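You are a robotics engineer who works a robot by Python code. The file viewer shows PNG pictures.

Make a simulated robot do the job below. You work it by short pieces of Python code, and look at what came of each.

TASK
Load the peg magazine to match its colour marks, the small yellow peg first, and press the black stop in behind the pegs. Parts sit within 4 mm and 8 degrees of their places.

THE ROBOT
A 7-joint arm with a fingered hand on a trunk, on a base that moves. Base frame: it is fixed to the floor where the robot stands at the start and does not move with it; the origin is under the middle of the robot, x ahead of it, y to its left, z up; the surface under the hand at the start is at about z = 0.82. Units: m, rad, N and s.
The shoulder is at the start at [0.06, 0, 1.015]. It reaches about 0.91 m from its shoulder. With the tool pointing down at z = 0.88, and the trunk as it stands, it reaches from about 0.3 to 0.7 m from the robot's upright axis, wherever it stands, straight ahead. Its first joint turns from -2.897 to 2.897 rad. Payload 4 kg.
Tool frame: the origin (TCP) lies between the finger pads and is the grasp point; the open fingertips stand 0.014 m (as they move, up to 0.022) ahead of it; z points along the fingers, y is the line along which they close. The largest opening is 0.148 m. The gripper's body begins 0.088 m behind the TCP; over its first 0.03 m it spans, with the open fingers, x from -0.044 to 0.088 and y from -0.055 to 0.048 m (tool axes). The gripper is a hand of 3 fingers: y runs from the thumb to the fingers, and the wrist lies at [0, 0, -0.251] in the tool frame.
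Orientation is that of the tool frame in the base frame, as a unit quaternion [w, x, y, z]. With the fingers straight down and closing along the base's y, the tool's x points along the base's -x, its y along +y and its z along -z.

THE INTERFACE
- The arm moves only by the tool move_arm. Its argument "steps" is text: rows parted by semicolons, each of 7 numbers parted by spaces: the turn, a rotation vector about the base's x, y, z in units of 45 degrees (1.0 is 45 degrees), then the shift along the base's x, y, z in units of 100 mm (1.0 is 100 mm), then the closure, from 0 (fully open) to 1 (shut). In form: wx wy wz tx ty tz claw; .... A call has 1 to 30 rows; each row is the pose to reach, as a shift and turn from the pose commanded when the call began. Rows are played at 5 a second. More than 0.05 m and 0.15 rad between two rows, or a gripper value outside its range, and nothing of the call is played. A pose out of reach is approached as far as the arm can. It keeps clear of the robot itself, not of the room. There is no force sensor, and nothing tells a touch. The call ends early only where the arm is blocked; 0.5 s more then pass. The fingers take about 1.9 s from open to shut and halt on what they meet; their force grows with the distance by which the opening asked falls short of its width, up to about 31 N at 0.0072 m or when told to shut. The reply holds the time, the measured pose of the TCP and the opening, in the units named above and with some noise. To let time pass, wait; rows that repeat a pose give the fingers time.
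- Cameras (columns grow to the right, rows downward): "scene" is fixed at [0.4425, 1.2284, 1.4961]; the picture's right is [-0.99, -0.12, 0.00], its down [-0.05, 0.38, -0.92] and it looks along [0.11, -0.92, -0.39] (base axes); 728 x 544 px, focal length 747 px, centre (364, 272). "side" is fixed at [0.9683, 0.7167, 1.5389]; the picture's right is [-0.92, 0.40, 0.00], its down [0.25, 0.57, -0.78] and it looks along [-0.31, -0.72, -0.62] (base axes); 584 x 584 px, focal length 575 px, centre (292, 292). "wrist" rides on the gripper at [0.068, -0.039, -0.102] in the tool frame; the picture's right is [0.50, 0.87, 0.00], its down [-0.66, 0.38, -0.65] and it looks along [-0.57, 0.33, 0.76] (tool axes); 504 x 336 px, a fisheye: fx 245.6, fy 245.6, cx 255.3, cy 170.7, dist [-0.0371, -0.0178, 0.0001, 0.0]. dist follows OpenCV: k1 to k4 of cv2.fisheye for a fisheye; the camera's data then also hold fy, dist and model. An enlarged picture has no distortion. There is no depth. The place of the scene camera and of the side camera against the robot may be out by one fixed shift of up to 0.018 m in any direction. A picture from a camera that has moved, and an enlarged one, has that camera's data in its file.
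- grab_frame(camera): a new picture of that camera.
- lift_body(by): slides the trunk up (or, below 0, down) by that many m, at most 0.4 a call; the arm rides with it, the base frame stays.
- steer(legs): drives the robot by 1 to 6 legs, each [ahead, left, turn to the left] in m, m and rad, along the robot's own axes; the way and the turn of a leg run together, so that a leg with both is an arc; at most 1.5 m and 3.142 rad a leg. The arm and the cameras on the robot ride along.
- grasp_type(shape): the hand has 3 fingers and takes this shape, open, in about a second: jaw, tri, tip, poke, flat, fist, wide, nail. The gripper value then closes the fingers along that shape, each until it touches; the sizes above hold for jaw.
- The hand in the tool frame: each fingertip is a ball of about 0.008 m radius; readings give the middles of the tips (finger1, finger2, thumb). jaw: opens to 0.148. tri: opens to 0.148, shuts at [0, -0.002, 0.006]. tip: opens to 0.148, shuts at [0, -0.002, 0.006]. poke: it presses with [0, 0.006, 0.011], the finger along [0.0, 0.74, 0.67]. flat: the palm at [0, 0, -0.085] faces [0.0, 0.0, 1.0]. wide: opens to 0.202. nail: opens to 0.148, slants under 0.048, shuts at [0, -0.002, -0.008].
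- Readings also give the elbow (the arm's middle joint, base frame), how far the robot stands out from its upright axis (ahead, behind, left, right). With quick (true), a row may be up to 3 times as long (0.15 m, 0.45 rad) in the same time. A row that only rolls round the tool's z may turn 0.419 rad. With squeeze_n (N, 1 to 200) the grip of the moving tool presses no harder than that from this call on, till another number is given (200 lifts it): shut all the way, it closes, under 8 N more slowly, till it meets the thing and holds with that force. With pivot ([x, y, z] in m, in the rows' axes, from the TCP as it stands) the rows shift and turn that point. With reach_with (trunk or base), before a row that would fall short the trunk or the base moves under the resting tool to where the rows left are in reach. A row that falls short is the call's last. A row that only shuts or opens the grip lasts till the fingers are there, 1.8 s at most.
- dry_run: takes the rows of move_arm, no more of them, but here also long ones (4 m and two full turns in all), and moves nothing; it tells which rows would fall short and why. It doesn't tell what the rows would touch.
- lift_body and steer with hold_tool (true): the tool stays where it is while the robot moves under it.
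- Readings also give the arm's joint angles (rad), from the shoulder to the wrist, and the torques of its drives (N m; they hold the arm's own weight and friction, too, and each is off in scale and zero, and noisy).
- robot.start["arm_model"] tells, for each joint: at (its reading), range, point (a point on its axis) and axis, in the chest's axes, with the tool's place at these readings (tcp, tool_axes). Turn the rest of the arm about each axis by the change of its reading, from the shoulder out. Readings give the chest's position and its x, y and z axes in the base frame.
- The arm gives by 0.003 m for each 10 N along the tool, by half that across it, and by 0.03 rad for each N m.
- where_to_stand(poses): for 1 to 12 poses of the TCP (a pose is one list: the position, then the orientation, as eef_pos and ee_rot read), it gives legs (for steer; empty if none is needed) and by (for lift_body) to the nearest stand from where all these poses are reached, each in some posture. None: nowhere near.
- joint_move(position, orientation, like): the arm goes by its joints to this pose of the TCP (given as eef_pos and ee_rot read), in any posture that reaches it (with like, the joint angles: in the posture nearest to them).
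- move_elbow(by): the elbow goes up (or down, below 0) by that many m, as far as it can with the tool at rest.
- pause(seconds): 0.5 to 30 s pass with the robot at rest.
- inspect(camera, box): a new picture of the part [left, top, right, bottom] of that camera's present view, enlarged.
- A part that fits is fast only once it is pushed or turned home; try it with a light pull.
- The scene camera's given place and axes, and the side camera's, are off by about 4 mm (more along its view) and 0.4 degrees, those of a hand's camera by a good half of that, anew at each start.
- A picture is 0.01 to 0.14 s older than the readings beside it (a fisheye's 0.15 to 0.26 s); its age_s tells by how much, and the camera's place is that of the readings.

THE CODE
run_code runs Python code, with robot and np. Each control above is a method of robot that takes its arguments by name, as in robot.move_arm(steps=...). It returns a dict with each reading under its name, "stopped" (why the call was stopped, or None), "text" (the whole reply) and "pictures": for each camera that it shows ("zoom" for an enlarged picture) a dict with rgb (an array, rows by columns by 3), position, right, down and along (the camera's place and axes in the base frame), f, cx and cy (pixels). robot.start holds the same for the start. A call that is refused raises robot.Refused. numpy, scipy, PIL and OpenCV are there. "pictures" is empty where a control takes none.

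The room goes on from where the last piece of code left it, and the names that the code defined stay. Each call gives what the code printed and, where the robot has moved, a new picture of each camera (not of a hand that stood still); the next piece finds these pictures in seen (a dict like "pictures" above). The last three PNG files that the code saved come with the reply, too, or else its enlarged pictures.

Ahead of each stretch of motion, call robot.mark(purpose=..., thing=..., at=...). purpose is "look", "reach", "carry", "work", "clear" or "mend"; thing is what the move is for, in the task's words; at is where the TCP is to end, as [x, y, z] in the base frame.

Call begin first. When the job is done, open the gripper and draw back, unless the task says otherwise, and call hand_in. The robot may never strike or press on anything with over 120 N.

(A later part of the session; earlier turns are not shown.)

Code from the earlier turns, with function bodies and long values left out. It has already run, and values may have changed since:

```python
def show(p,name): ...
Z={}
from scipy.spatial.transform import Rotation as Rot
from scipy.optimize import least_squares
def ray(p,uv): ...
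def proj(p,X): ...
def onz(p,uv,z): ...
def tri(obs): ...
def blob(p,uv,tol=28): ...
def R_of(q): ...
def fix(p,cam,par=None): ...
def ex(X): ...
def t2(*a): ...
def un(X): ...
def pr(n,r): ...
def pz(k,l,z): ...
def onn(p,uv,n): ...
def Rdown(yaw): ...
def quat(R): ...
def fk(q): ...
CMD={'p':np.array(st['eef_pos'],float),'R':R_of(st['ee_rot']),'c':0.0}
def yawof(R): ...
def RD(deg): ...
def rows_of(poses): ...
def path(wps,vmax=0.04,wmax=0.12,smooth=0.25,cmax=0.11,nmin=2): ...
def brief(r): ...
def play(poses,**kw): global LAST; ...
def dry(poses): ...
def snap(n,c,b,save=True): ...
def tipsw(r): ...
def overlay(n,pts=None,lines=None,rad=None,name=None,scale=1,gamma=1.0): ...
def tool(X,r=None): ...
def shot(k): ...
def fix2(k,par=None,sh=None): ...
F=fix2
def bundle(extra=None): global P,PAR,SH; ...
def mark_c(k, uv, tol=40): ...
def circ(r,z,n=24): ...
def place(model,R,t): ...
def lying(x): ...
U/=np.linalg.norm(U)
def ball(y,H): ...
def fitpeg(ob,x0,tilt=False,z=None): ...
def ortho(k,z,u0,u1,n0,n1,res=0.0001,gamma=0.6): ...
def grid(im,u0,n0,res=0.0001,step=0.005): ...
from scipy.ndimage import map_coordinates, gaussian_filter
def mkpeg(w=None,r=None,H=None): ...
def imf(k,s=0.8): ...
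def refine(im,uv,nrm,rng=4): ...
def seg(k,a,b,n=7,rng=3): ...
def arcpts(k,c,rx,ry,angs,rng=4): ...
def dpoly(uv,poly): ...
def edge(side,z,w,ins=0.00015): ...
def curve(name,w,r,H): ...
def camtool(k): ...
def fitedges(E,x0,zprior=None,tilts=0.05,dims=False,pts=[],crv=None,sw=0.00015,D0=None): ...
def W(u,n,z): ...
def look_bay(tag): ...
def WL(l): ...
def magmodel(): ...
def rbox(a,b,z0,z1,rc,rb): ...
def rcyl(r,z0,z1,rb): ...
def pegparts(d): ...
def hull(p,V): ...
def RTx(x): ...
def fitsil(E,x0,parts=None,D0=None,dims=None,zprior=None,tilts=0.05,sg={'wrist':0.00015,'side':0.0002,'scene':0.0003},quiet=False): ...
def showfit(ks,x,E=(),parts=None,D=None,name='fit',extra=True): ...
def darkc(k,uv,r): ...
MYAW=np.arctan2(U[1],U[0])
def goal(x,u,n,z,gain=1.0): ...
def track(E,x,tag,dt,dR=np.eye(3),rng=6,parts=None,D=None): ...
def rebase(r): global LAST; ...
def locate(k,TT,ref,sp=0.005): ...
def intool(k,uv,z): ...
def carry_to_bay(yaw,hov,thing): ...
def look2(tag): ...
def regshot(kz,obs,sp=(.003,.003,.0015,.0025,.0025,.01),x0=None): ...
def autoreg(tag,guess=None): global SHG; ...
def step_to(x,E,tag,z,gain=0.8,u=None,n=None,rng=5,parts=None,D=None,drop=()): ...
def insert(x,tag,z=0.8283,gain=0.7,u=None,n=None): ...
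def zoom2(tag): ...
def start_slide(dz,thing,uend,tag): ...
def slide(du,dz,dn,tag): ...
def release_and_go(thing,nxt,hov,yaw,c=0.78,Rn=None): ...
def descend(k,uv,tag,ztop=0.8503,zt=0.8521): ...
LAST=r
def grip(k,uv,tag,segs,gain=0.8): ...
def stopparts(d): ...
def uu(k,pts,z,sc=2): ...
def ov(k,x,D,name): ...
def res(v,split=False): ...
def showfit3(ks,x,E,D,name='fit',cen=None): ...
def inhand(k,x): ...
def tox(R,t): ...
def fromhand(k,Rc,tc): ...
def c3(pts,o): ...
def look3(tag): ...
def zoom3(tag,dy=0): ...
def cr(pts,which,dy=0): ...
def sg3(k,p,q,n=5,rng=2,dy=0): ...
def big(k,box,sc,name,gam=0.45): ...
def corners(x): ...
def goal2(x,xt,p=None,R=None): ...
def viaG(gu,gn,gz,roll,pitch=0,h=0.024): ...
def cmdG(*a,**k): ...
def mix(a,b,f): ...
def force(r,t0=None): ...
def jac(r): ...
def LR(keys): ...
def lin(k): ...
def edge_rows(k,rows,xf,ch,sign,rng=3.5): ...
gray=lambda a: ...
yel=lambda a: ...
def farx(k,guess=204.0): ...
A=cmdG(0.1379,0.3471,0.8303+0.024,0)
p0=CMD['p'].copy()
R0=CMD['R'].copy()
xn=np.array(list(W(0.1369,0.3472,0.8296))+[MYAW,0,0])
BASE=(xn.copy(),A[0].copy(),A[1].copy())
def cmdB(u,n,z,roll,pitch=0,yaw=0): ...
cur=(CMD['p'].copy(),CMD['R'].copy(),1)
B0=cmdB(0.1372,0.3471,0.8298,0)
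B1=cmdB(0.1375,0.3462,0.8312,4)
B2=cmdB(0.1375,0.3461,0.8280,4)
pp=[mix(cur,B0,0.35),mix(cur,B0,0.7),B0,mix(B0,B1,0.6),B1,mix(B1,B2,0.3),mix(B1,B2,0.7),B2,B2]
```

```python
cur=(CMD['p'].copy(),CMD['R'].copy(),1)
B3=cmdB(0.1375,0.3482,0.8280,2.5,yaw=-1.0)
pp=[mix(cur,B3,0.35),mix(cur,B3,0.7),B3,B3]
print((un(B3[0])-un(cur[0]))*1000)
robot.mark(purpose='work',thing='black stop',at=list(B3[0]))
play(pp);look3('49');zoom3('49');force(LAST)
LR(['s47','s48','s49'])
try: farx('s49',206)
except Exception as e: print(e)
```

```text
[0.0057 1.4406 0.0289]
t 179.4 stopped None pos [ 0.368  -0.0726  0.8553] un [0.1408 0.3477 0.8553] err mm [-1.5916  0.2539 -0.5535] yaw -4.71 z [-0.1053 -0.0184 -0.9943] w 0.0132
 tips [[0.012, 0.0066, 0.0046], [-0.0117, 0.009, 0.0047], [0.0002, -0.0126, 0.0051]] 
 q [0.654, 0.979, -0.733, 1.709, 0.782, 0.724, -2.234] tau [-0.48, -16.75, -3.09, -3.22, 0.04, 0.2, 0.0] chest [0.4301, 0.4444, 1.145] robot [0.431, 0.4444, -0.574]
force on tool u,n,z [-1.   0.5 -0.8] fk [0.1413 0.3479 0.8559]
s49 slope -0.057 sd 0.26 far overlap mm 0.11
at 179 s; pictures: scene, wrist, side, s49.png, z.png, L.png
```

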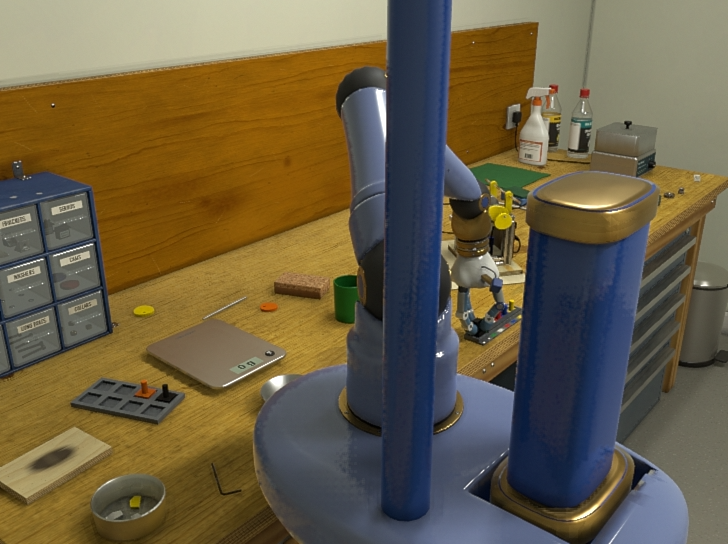

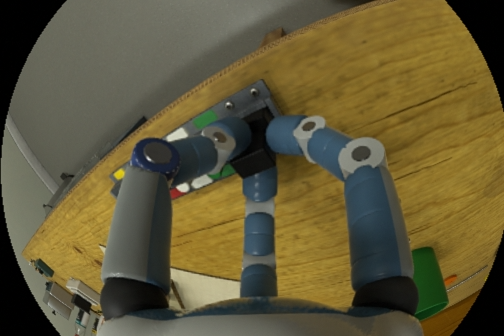

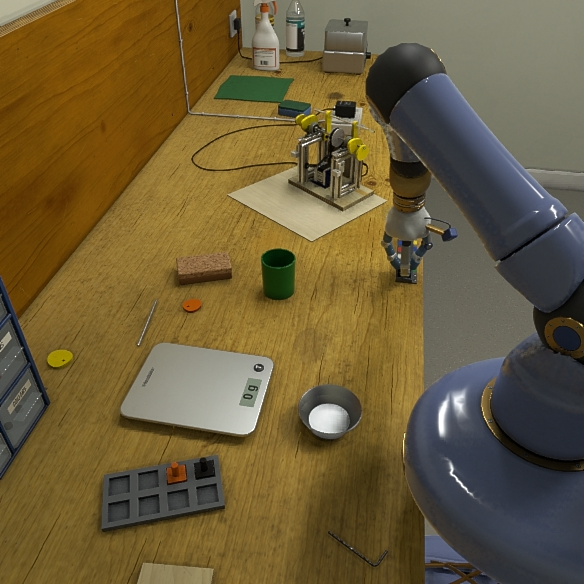

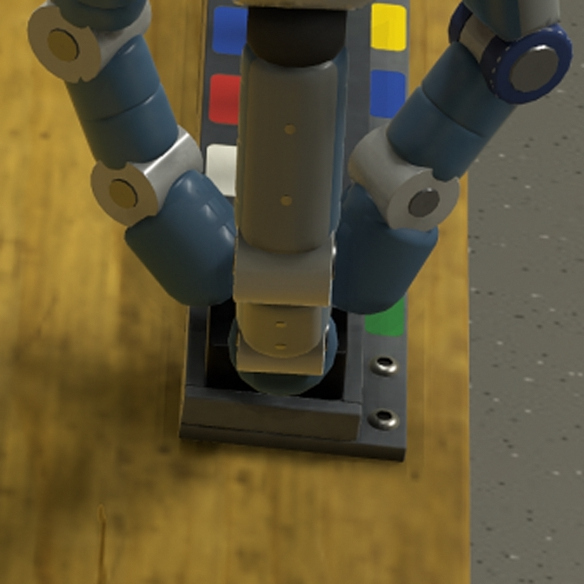

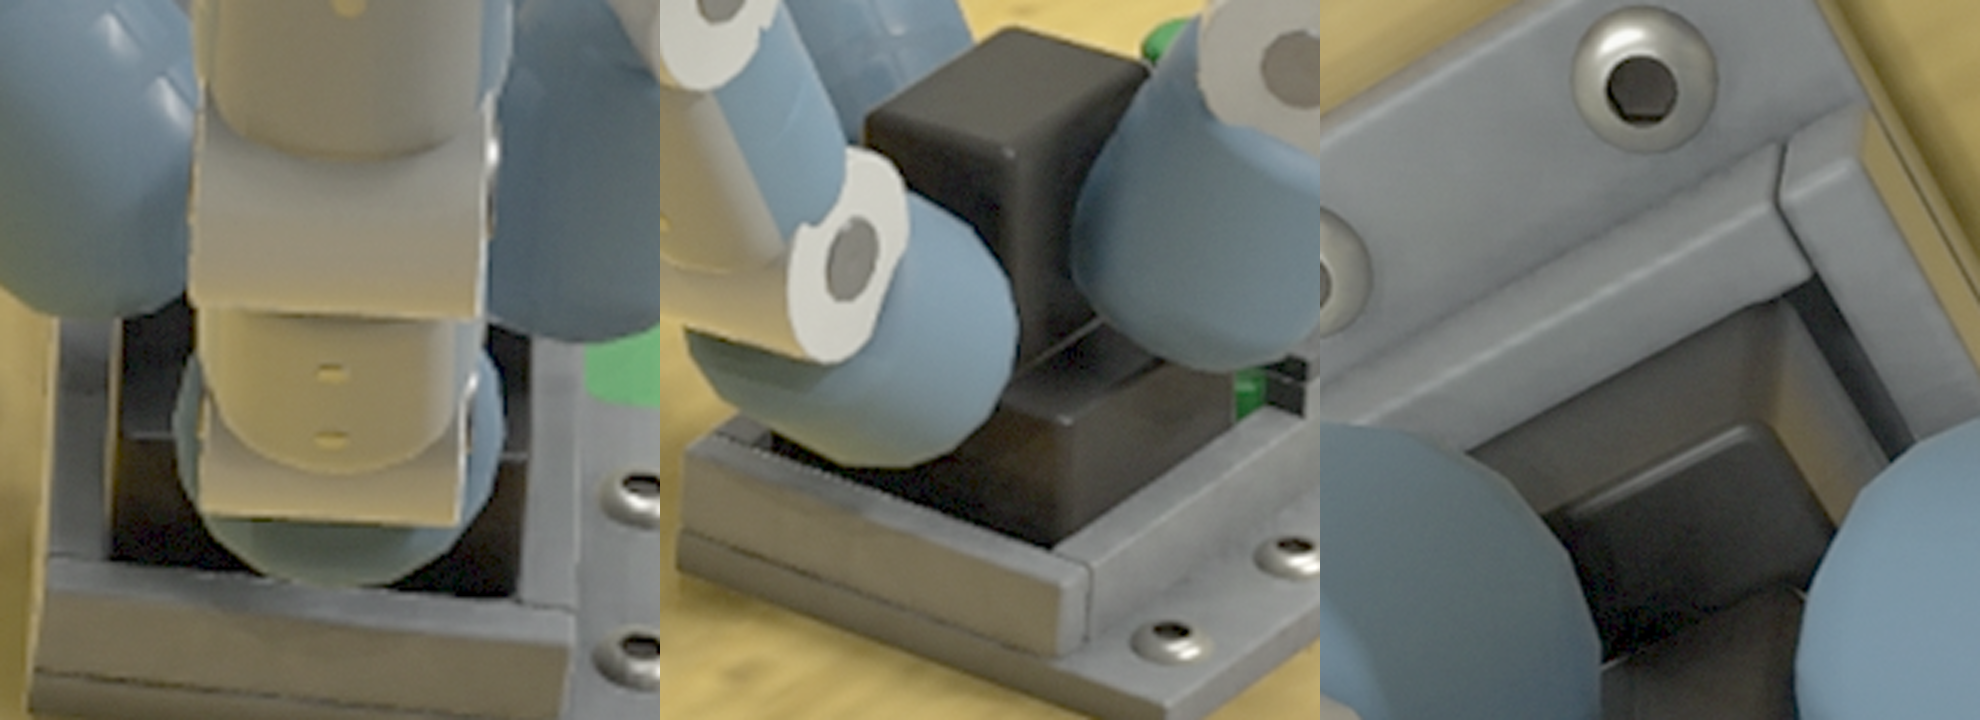

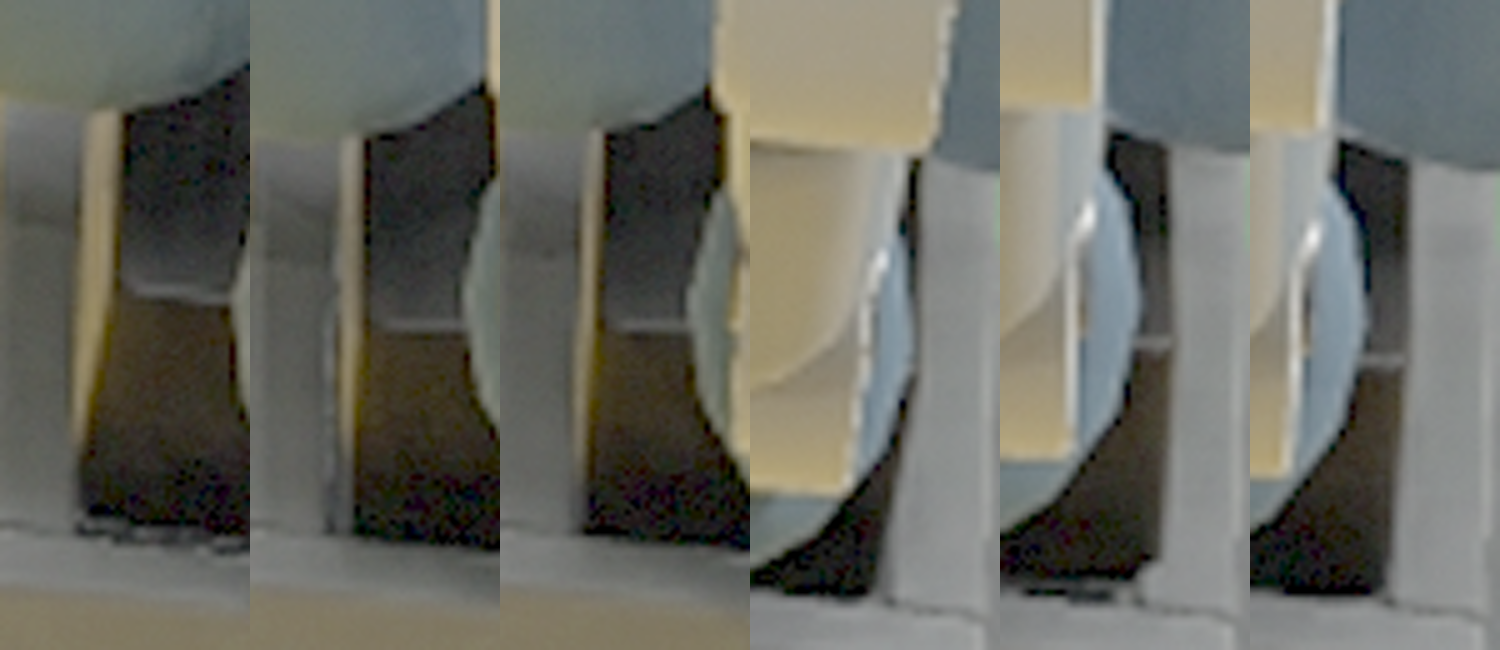

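```python
p0=CMD['p'].copy();R0=CMD['R'].copy()
piv=p0+R0@np.array([0,0,0.006]);pp=[]
for f,h,dn in [(0.2,0.0005,0.0004),(0.45,0.0012,0.0008),(0.7,0.0025,0.0012),(0.9,0.0045,0.0014),(1,0.007,0.0015),(1,0.0095,0.0015),(1,0.0105,0.0015),(1,0.0105,0.0015)]:
    dR=Rot.from_rotvec(-U*np.radians(6.0)*f).as_matrix()
    pp.append((piv+dR@(p0-piv)+W(0,dn,-h),dR@R0,1))
robot.mark(purpose='work',thing='black stop',at=list(p0-[0,0,0.005]))
play(pp);look3('50');zoom3('50');force(LAST)
LR(['s47','s49','s50'])
```

```text
t 181.1 stopped None pos [ 0.3667 -0.0716  0.8547] un [0.141  0.346  0.8547] err mm [-3.6225  1.7325  9.3304] yaw -4.93 z [-0.0371 -0.0748 -0.9965] w 0.0152
 tips [[0.0123, 0.008, 0.0054], [-0.0126, 0.0089, 0.0045], [-0.0002, -0.0117, 0.0045]] 
 q [0.738, 0.934, -0.658, 1.744, 0.846, 0.679, -2.337] tau [-4.05, -7.15, 4.56, -1.45, 1.25, 0.77, 0.03] chest [0.4313, 0.4468, 1.1439] robot [0.431, 0.4444, -0.574]
force on tool u,n,z [ 1.7 -7.8 25.9] fk [0.1419 0.3473 0.8537]
at 181 s; pictures: scene, wrist, side, s50.png, z.png, L.png
```

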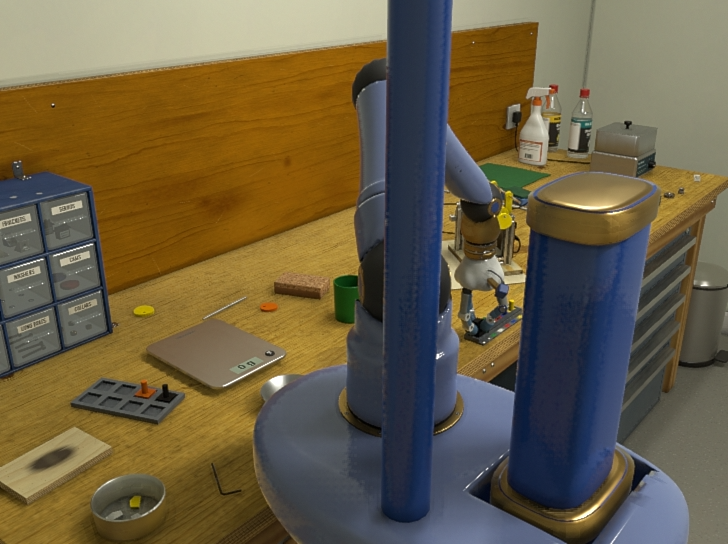

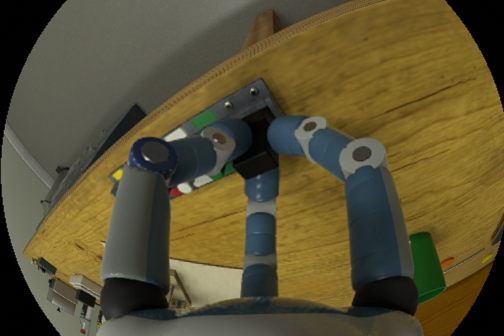

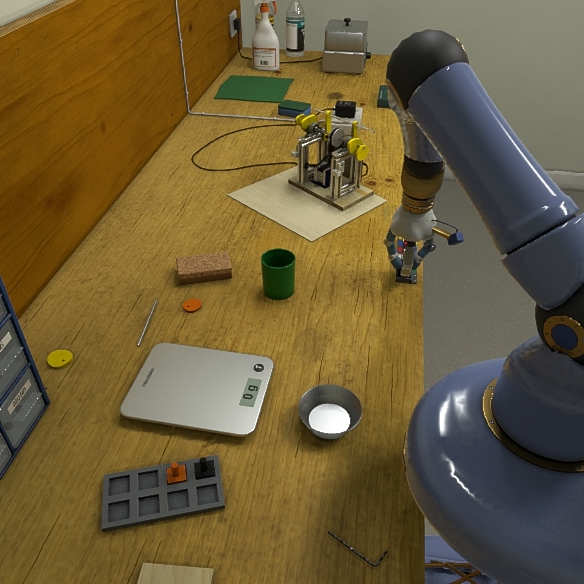

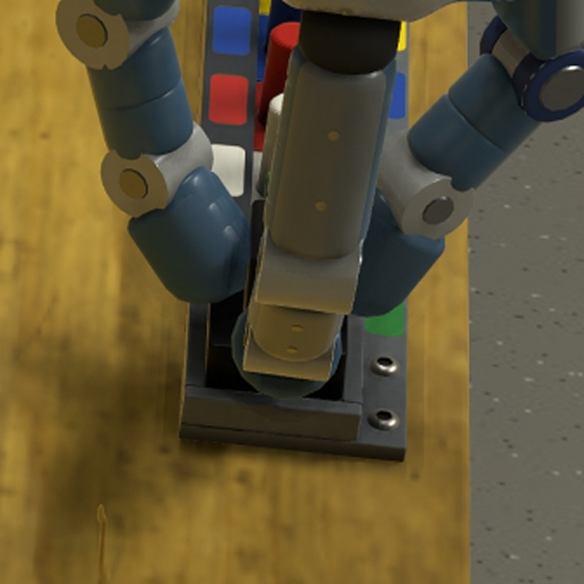

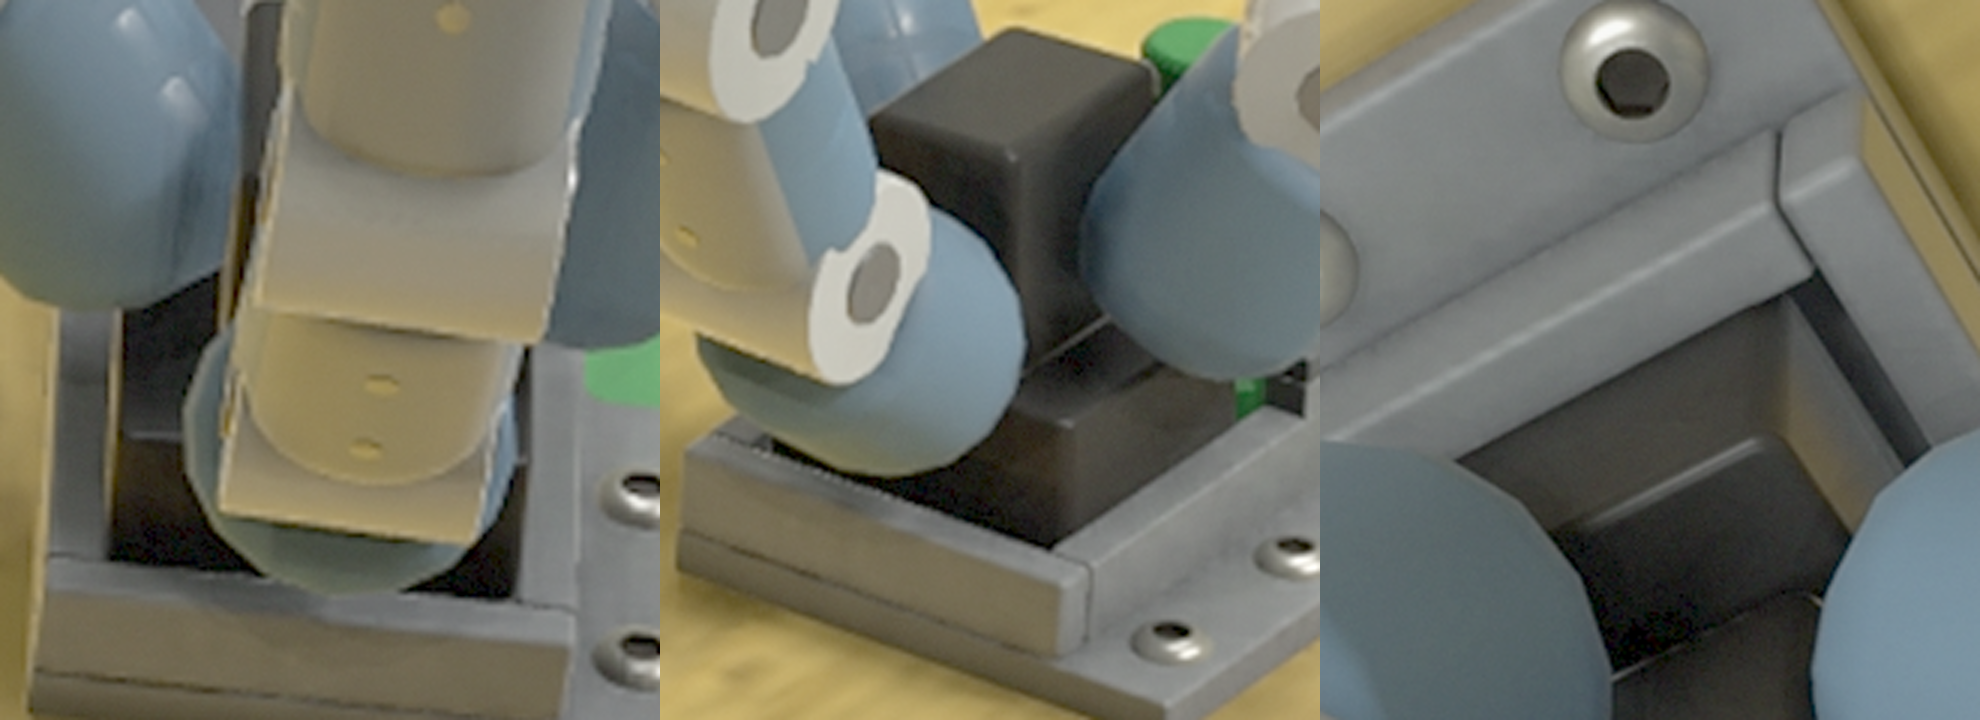

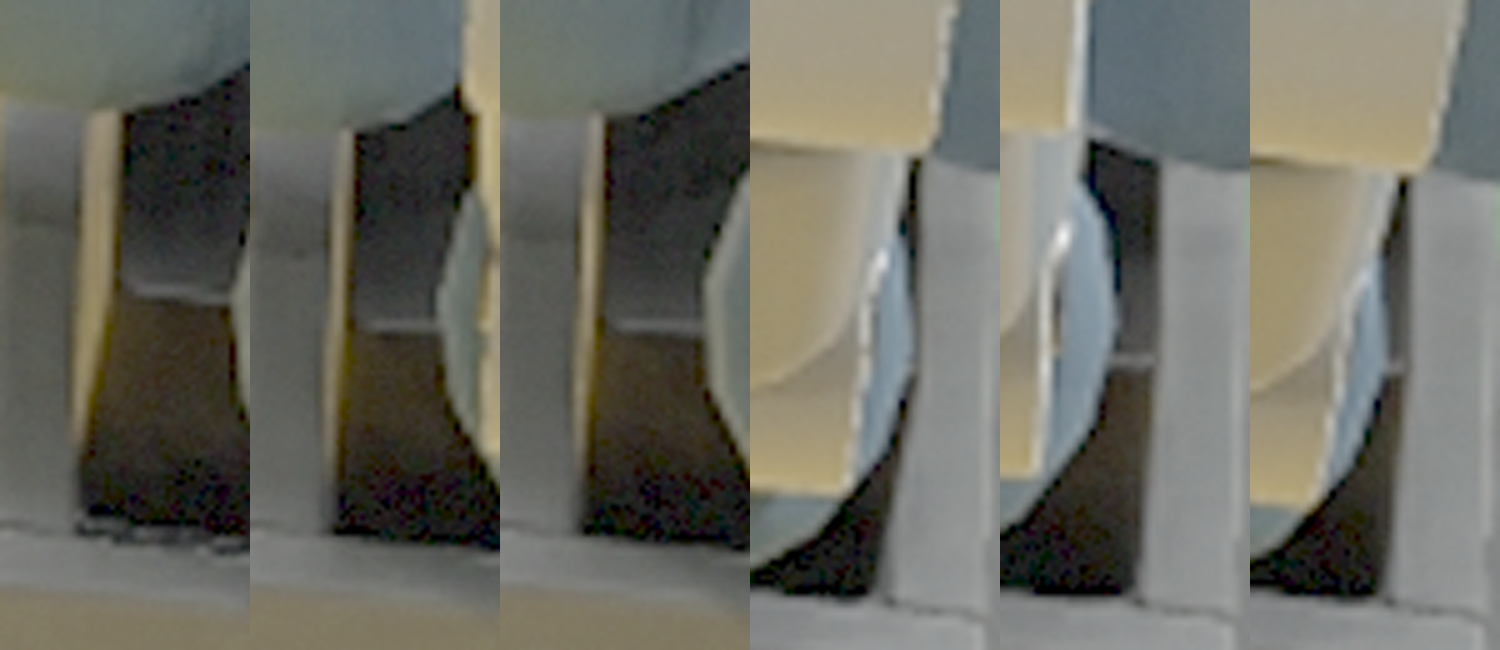

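```python
p0=CMD['p'].copy();R0=CMD['R'].copy();pp=[]
for f in (0.2,0.4,0.6,0.8,1,1):
    dR=Rot.from_rotvec(-U*np.radians(2.0)*f).as_matrix()
    pp.append((p0+W(0,0.0008*f,-0.0095*f),dR@R0,1))
play(pp);look3('51');zoom3('51');force(LAST)
LR(['s49','s50','s51'])
```

```text
t 182.4 stopped None pos [ 0.3658 -0.0709  0.8524] un [0.141  0.3449 0.8524] err mm [-5.1918  2.8707 16.5304] yaw -4.81 z [-0.0155 -0.1011 -0.9948] w 0.0175
 tips [[0.0127, 0.0088, 0.0058], [-0.0117, 0.0119, 0.0053], [-0.0008, -0.0109, 0.0042]] 
 q [0.778, 0.918, -0.621, 1.761, 0.878, 0.649, -2.389] tau [-4.78, 2.74, 9.1, 2.15, 1.22, 1.48, -0.02] chest [0.4308, 0.4477, 1.1439] robot [0.431, 0.4444, -0.574]
force on tool u,n,z [  2.9 -10.2  48.9] fk [0.1402 0.3454 0.8522]
at 182 s; pictures: scene, wrist, side, s51.png, z.png, L.png
```

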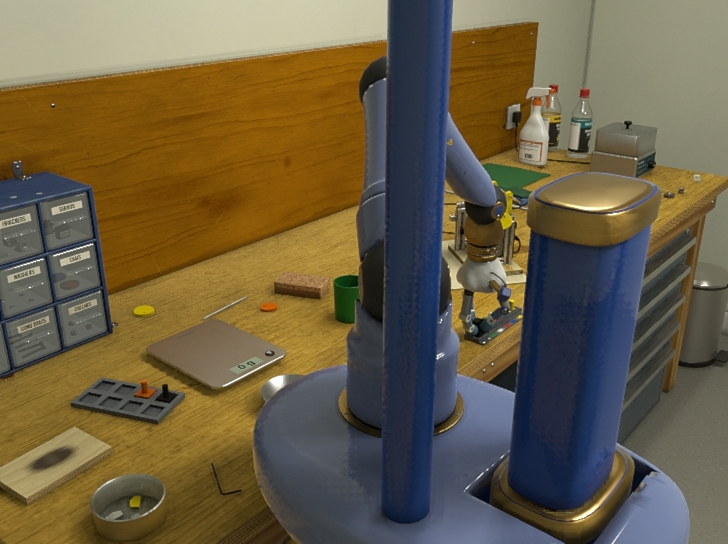

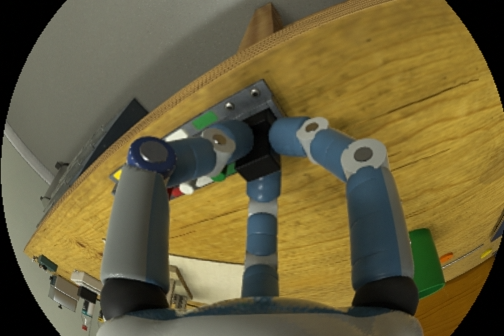

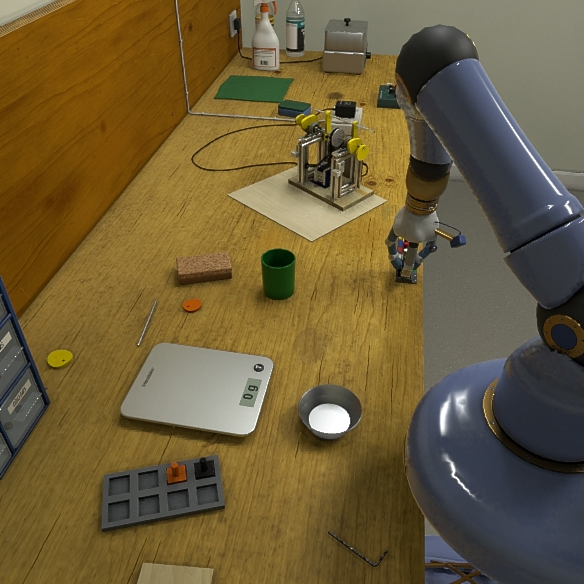

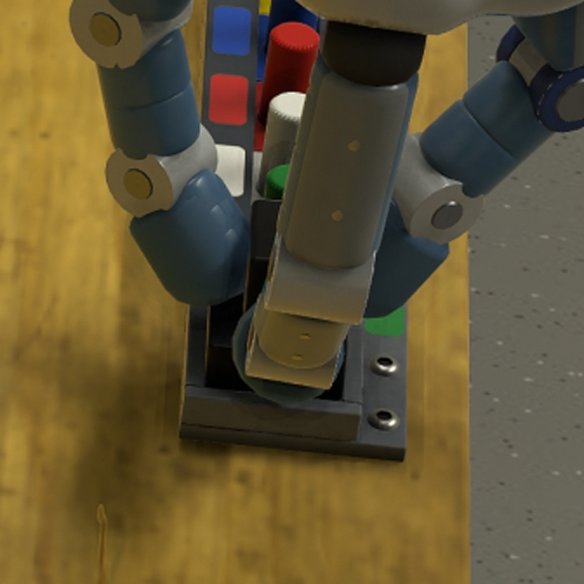

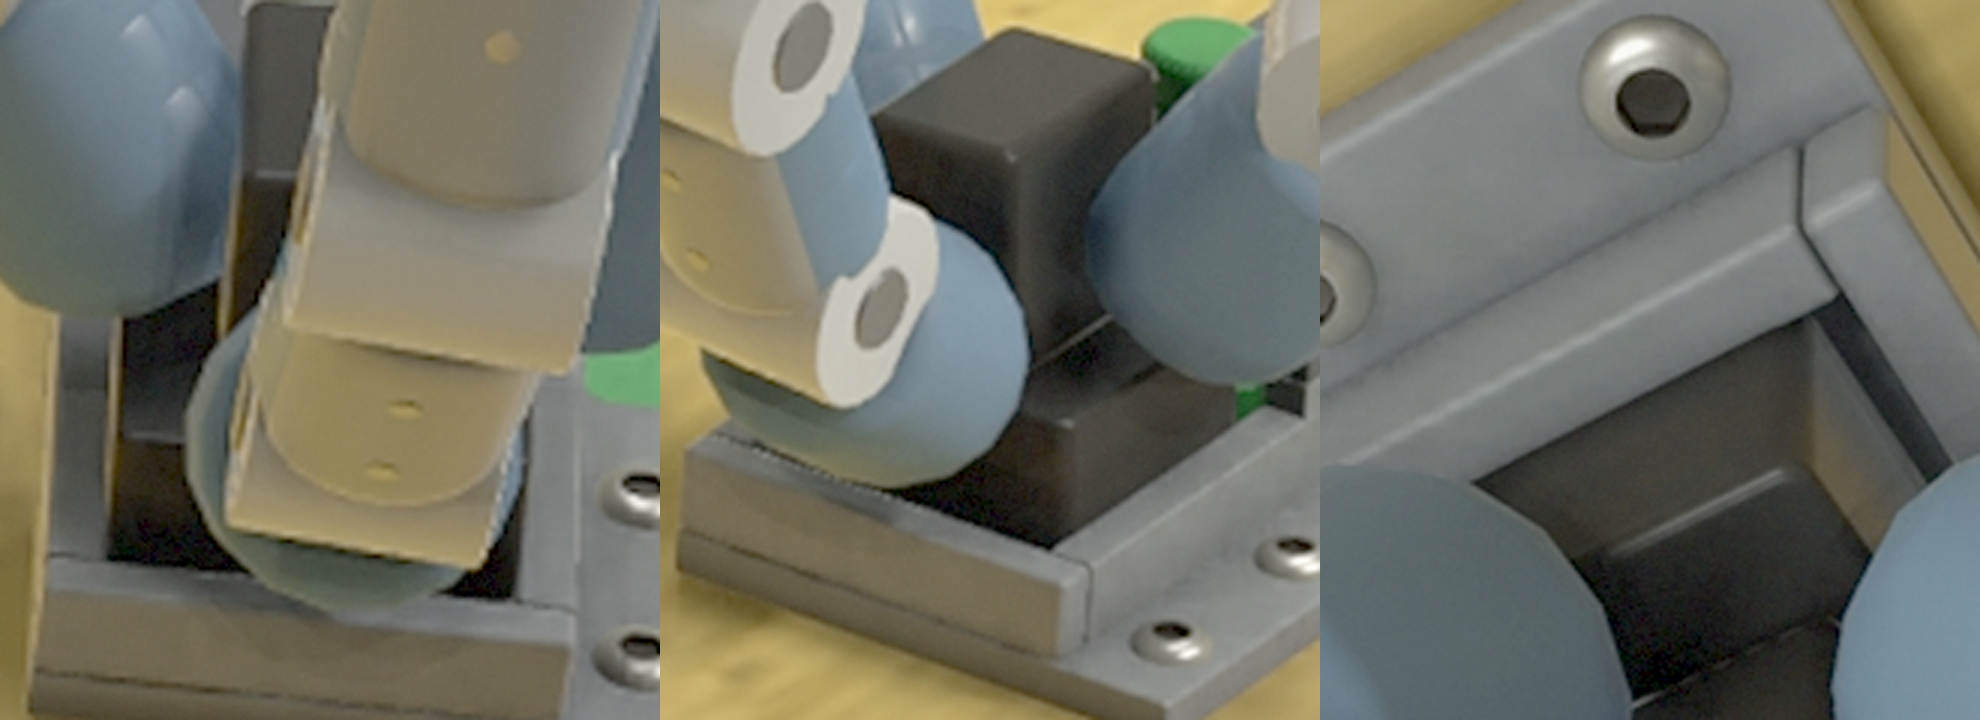

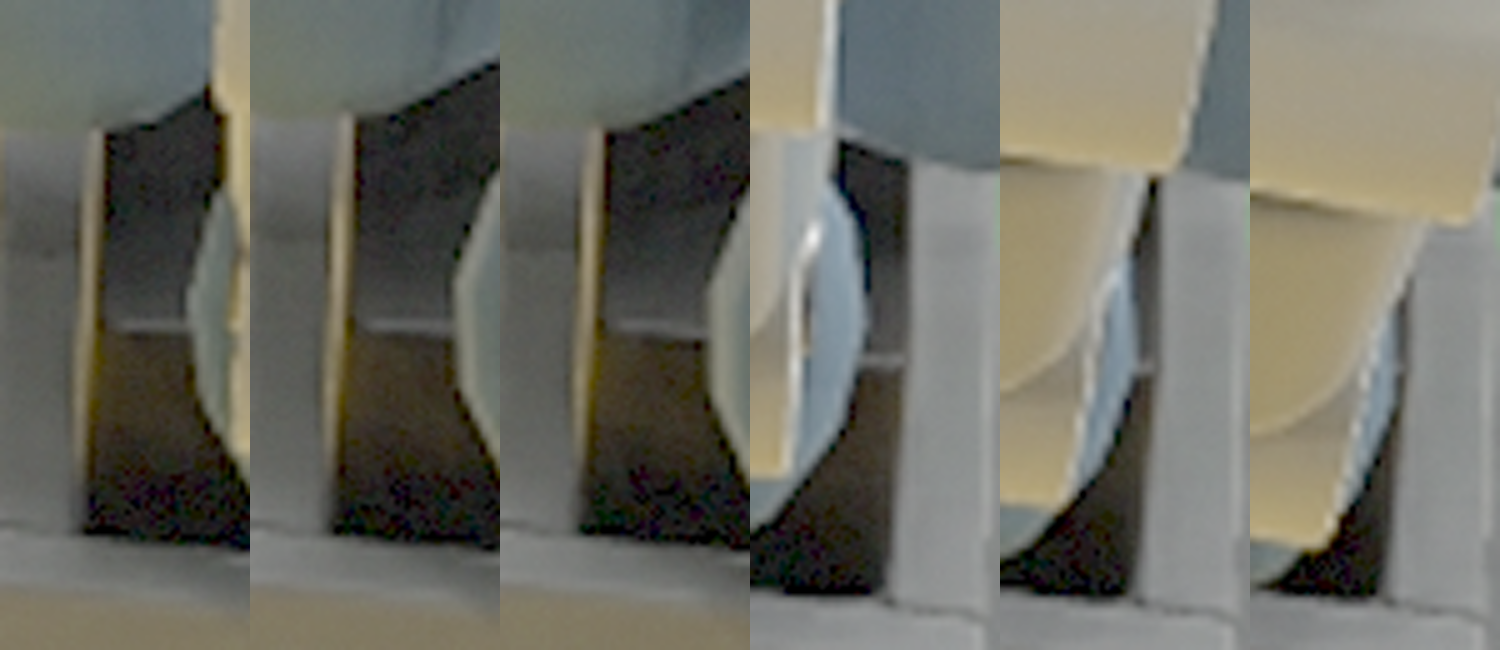

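```python
from scipy.optimize import minimize
def spot(k,q,r=2.5):
    im=np.asarray(Z[k]['rgb']).astype(float).mean(2);g=gaussian_filter(im,1.0)-gaussian_filter(im,3.0)
    s=minimize(lambda v:-map_coordinates(g,[[v[1]],[v[0]]],order=3)[0],q,method='Nelder-Mead',options={'initial_simplex':np.array([q,q+[0.7,0],q+[0,0.7]]),'xatol':0.01});return s.x
def ridge(k,cols,y0,rng=3):
    im=np.asarray(Z[k]['rgb']).astype(float)[...,2];g=gaussian_filter(im,(0.8,1.2));out=[]
    for c in cols:
        ys=np.arange(y0-rng,y0+rng,0.05);v=map_coordinates(g,[ys,np.full_like(ys,c)],order=3);out.append([c,ys[np.argmax(v)]])
    return np.array(out)
# tag: knob apex, knob corner, base corner (3x scene crop), stripe top x, left highlight y (5x side crop)
T={'31':((1030,15),(1027,156),(1068,422),105,292),'39':((1045,25),(1042,161),(1076,433),120,289),'40':((1060,23),(1053,164),(1079,433),134,267),'36':((1058,33),(1053,180),(1081,449),130,292),'38':((1059,35),(1054,182),(1081,450),128,294),'41':((1056,35),(1049,178),(1077,448),125,299),'42':((1061,39),(1054,187),(1080,455),131,301),
   '45':((1043,8),(1035,145),(1082,413),122,272),'46':((1045,17),(1037,152),(1079,422),112,288),'47':((1053,25),(1045,165),(1081,434),120,291),'48':((1017,25),(1016,146),(1075,410),113,325),'49':((1013,28),(1009,152),(1066,420),100,323),'50':((1014,29),(1010,153),(1067,423),100,323),'51':((1014,30),(1010,154),(1067,424),100,325)}
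OB={}
for tg,(ap,kc,bc,sx,hy) in T.items():
    c_='c'+tg;s_='s'+tg;ap=np.array(ap,float)
    e1=sg3(c_,ap+[-85,52],ap+[-20,9],6);e2=sg3(c_,ap+[22,4],ap+[72,24],6)
    p1=spot(c_,cr([kc],'c')[0]);p2=spot(c_,cr([bc],'c')[0])
    y1=280+hy/5;rows=np.arange(int(y1)-26,int(y1)-4);xt=edge_rows(s_,rows,lambda y:190+sx/5-(y-y1)*0.04,yel,-1,3)
    hl=ridge(s_,190+sx/5+np.arange(5,14,2.),y1+0.5)
    OB[tg]=dict(e1=e1,e2=e2,p1=p1,p2=p2,st=np.stack([xt,rows],1),hl=hl)
Lh,Wh,Hb,Lk,Wk,Hk=12.8e-3,13.35e-3,12.6e-3,10.7e-3,6.7e-3,31.8e-3;r_=0.0003
MOD={'e1':('c',[[-Lk,-Wk+r_,Hk-r_],[Lk,-Wk+r_,Hk-r_]]),'e2':('c',[[-Lk+r_,-Wk,Hk-r_],[-Lk+r_,Wk,Hk-r_]]),'p1':('c',[[Lk-2*r_,Wk-2*r_,Hk-r_]]),'p2':('c',[[Lh-2*r_,Wh-2*r_,Hb-r_]]),'st':('s',[[-Lh,-Wh+r_,Hb-r_],[Lh,-Wh+r_,Hb-r_]]),'hl':('s',[[Lh-r_,-Wh,Hb-r_],[Lh-r_,Wh,Hb-r_]])}
FC={'c':F('c46'),'s':F('s46')}
def rs(x,tg):
    R,t=RTx(x);o={}
    for nm,(cm,X) in MOD.items():
        q=proj(FC[cm],np.array(X)@R.T+t);ob=OB[tg][nm]
        if len(q)==1: o[nm]=ob-q[0]
        else:
            d=q[1]-q[0];d/=np.linalg.norm(d);o[nm]=(ob-q[0])@np.array([-d[1],d[0]])
    return o
xr=np.array(list(W(0.1372,0.3473,0.8290))+[MYAW,0,0]);r0=rs(xr,'46');off={nm:(v if nm[0]=='p' else v.mean()) for nm,v in r0.items()}
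wt={'e1':0.4,'e2':0.4,'p1':0.25,'p2':0.25,'st':0.35,'hl':0.4}
def pose(tg,q=False):
    f=lambda x:np.concatenate([(v-off[nm])/wt[nm] for nm,v in rs(x,tg).items()]+[[(x[3]-MYAW)/np.radians(0.4)]])
    s=least_squares(f,xr,x_scale=[.001]*3+[.03]*3);x=s.x;R,t=RTx(x);c=un(t+R@[0,0,0.002])*1000
    cz=[(t+R@np.array([sx*Lh,sy*Wh,0]))[2]*1000 for sy in (-1,1) for sx in (-1,1)]
    print(tg,'u %.2f n(at rim) %.2f'%(c[0],c[1]),'yaw %.2f roll %.2f pitch %.2f'%(np.degrees(x[3]-MYAW),*np.degrees(x[4:6])),'far z f/r %.2f %.2f near %.2f %.2f'%tuple(cz),'rms %.2f'%np.sqrt(np.mean(s.fun**2)));return x
for tg in T: pose(tg)
```

```text
31 u 137.92 n(at rim) 347.95 yaw 0.46 roll -1.55 pitch -0.66 far z f/r 829.93 829.63 near 829.21 828.91 rms 0.27
39 u 138.21 n(at rim) 347.48 yaw 0.02 roll -2.54 pitch 0.83 far z f/r 829.26 829.63 near 828.08 828.45 rms 0.46
40 u 138.51 n(at rim) 347.39 yaw -0.29 roll -4.51 pitch 1.13 far z f/r 830.27 830.79 near 828.18 828.69 rms 0.75
36 u 137.86 n(at rim) 347.46 yaw -0.17 roll -4.64 pitch 0.01 far z f/r 829.26 829.27 near 827.10 827.11 rms 0.45
38 u 137.79 n(at rim) 347.50 yaw -0.04 roll -4.95 pitch 0.22 far z f/r 829.10 829.20 near 826.79 826.89 rms 0.49
41 u 138.11 n(at rim) 347.52 yaw -0.06 roll -4.26 pitch 0.16 far z f/r 829.11 829.18 near 827.12 827.20 rms 0.40
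42 u 138.11 n(at rim) 347.61 yaw 0.09 roll -5.63 pitch 0.25 far z f/r 829.26 829.37 near 826.64 826.75 rms 0.58
45 u 137.38 n(at rim) 347.18 yaw 0.08 roll -0.59 pitch -0.83 far z f/r 830.47 830.09 near 830.19 829.82 rms 0.33
46 u 137.21 n(at rim) 347.32 yaw 0.07 roll -0.04 pitch -0.01 far z f/r 829.02 829.01 near 829.00 828.99 rms 0.26
47 u 137.33 n(at rim) 347.46 yaw 0.02 roll -2.31 pitch 0.12 far z f/r 829.04 829.09 near 827.96 828.01 rms 0.39
48 u 138.63 n(at rim) 346.52 yaw 1.36 roll 4.42 pitch 1.29 far z f/r 827.61 828.23 near 829.65 830.27 rms 0.75
49 u 139.07 n(at rim) 347.11 yaw 0.21 roll 2.90 pitch 0.72 far z f/r 827.97 828.30 near 829.32 829.65 rms 0.68
50 u 138.81 n(at rim) 347.19 yaw 0.28 roll 2.44 pitch 0.34 far z f/r 828.01 828.17 near 829.15 829.30 rms 0.66
51 u 138.78 n(at rim) 347.20 yaw 0.32 roll 2.51 pitch 0.31 far z f/r 827.95 828.10 near 829.12 829.27 rms 0.75
at 182 s; pictures: none, as the robot has not moved
```

```python
cur=(CMD['p'].copy(),CMD['R'].copy(),1);print(un(cur[0]))
Rn=RD(-3.3);g0=W(0.1402,0.3474,0.8562);g1=W(0.1402,0.3478,0.8626);c=0.86
robot.mark(purpose='mend',thing='black stop',at=list(g1))
n0=(g0,Rn,1)
pp=[mix(cur,n0,0.3),mix(cur,n0,0.6),mix(cur,n0,0.85),n0,(g0,Rn,c),(g0+[0,0,0.002],Rn,c),(g0+(g1-g0)*0.75,Rn,c),(g1,Rn,c),(g1,Rn,c)]
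play(pp);look3('52');zoom3('52');force(LAST)
```

```text
[0.1415 0.3508 0.8359]
t 184.8 stopped None pos [ 0.3685 -0.0742  0.8608] un [0.1398 0.3489 0.8608] err mm [ 0.7206 -0.9933 -1.8   ] yaw -3.00 z [-0.0028  0.0001 -1.    ] w 0.0194
 tips [[0.0155, 0.0086, 0.0065], [-0.0142, 0.0088, 0.0059], [-0.0004, -0.018, 0.0056]] 
 q [0.749, 0.963, -0.688, 1.662, 0.796, 0.817, -2.314] tau [0.17, -16.57, -3.28, -4.03, -0.06, 0.07, -0.01] chest [0.4303, 0.4458, 1.1457] robot [0.431, 0.4444, -0.574]
force on tool u,n,z [1.  0.5 0.4] fk [0.1409 0.346  0.8619]
at 185 s; pictures: scene, wrist, side, a52.png, s52.png, z.png
```

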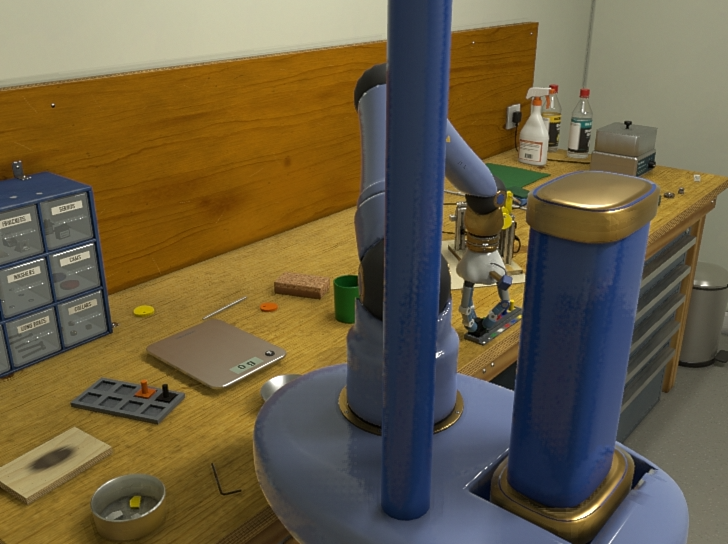

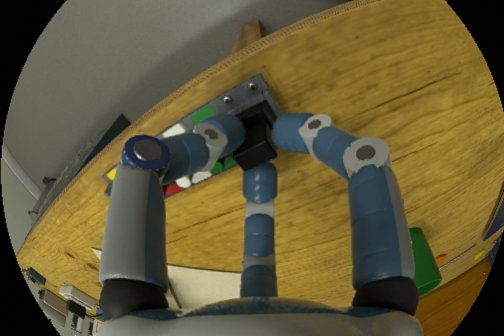

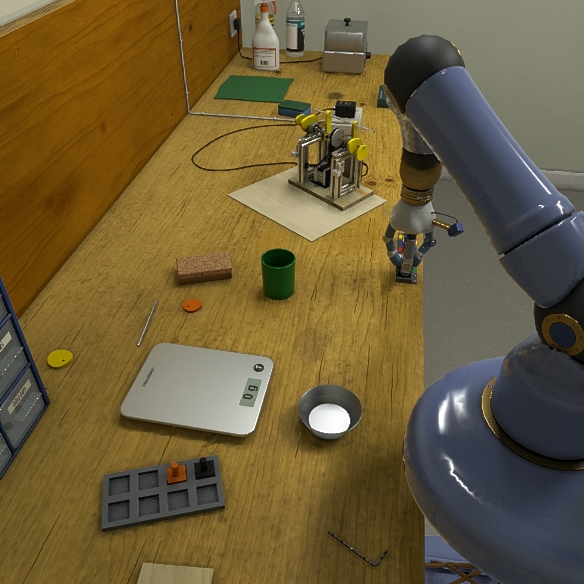

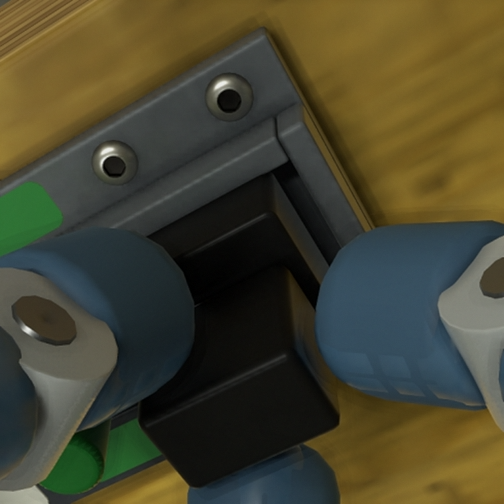

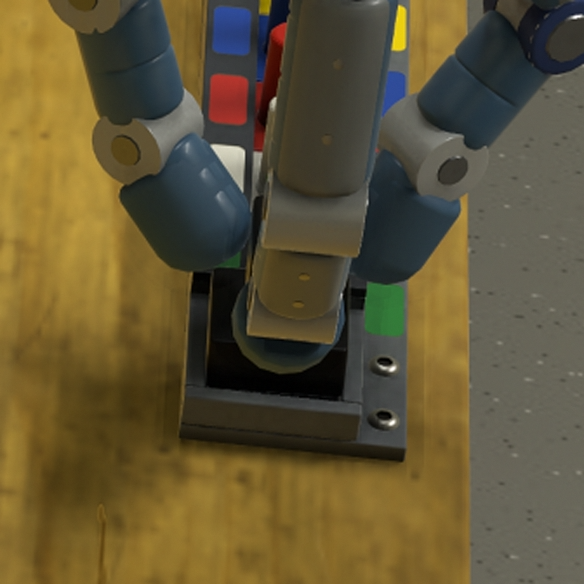

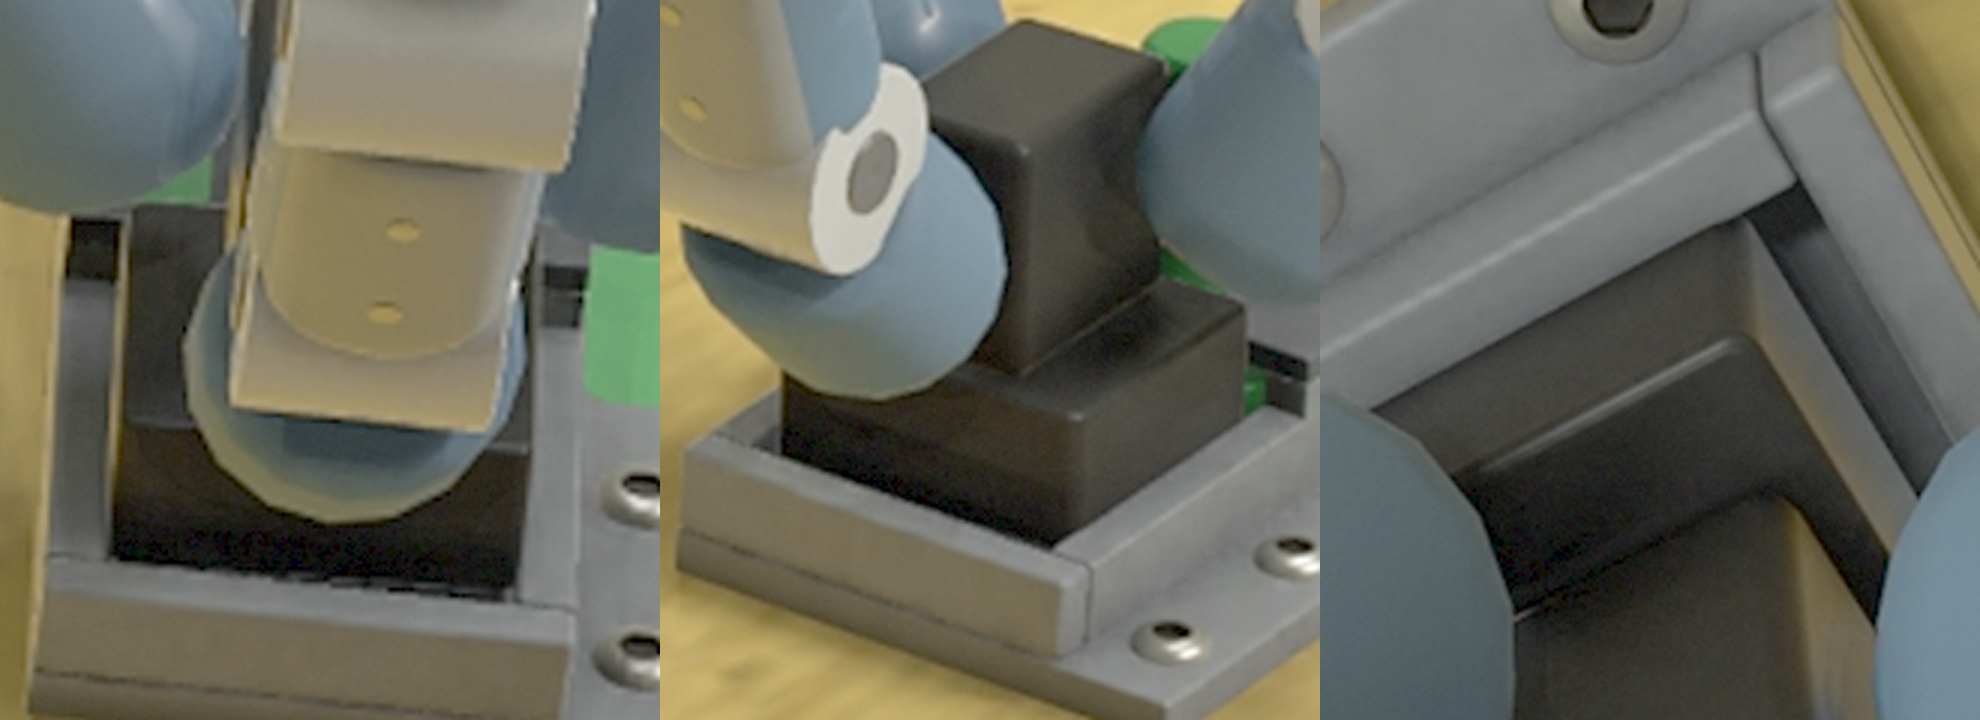

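```python
g=CMD['p']+W(-0.0005,0.0003,0);R0=CMD['R'].copy()
play([(g,R0,0.86),(g,R0,1.0),(g,R0,1.0),(g,R0,1.0)],squeeze_n=5);look3('53');zoom3('53');force(LAST)
```

```text
t 186.1 stopped None pos [ 0.3679 -0.0738  0.8603] un [0.1398 0.3482 0.8603] err mm [ 0.1435 -0.0107 -2.3   ] yaw -3.00 z [-0.0014  0.0015 -1.    ] w 0.0153
 tips [[0.0121, 0.0076, 0.0044], [-0.0133, 0.0081, 0.0054], [-0.0003, -0.0153, 0.0059]] 
 q [0.749, 0.967, -0.688, 1.656, 0.794, 0.819, -2.311] tau [-0.09, -17.19, -3.41, -4.0, -0.06, 0.04, 0.02] chest [0.4303, 0.4458, 1.1457] robot [0.431, 0.4444, -0.574]
force on tool u,n,z [ 0.4  0.4 -1.2] fk [0.14   0.3465 0.8612]
at 186 s; pictures: scene, wrist, side, a53.png, s53.png, z.png
```

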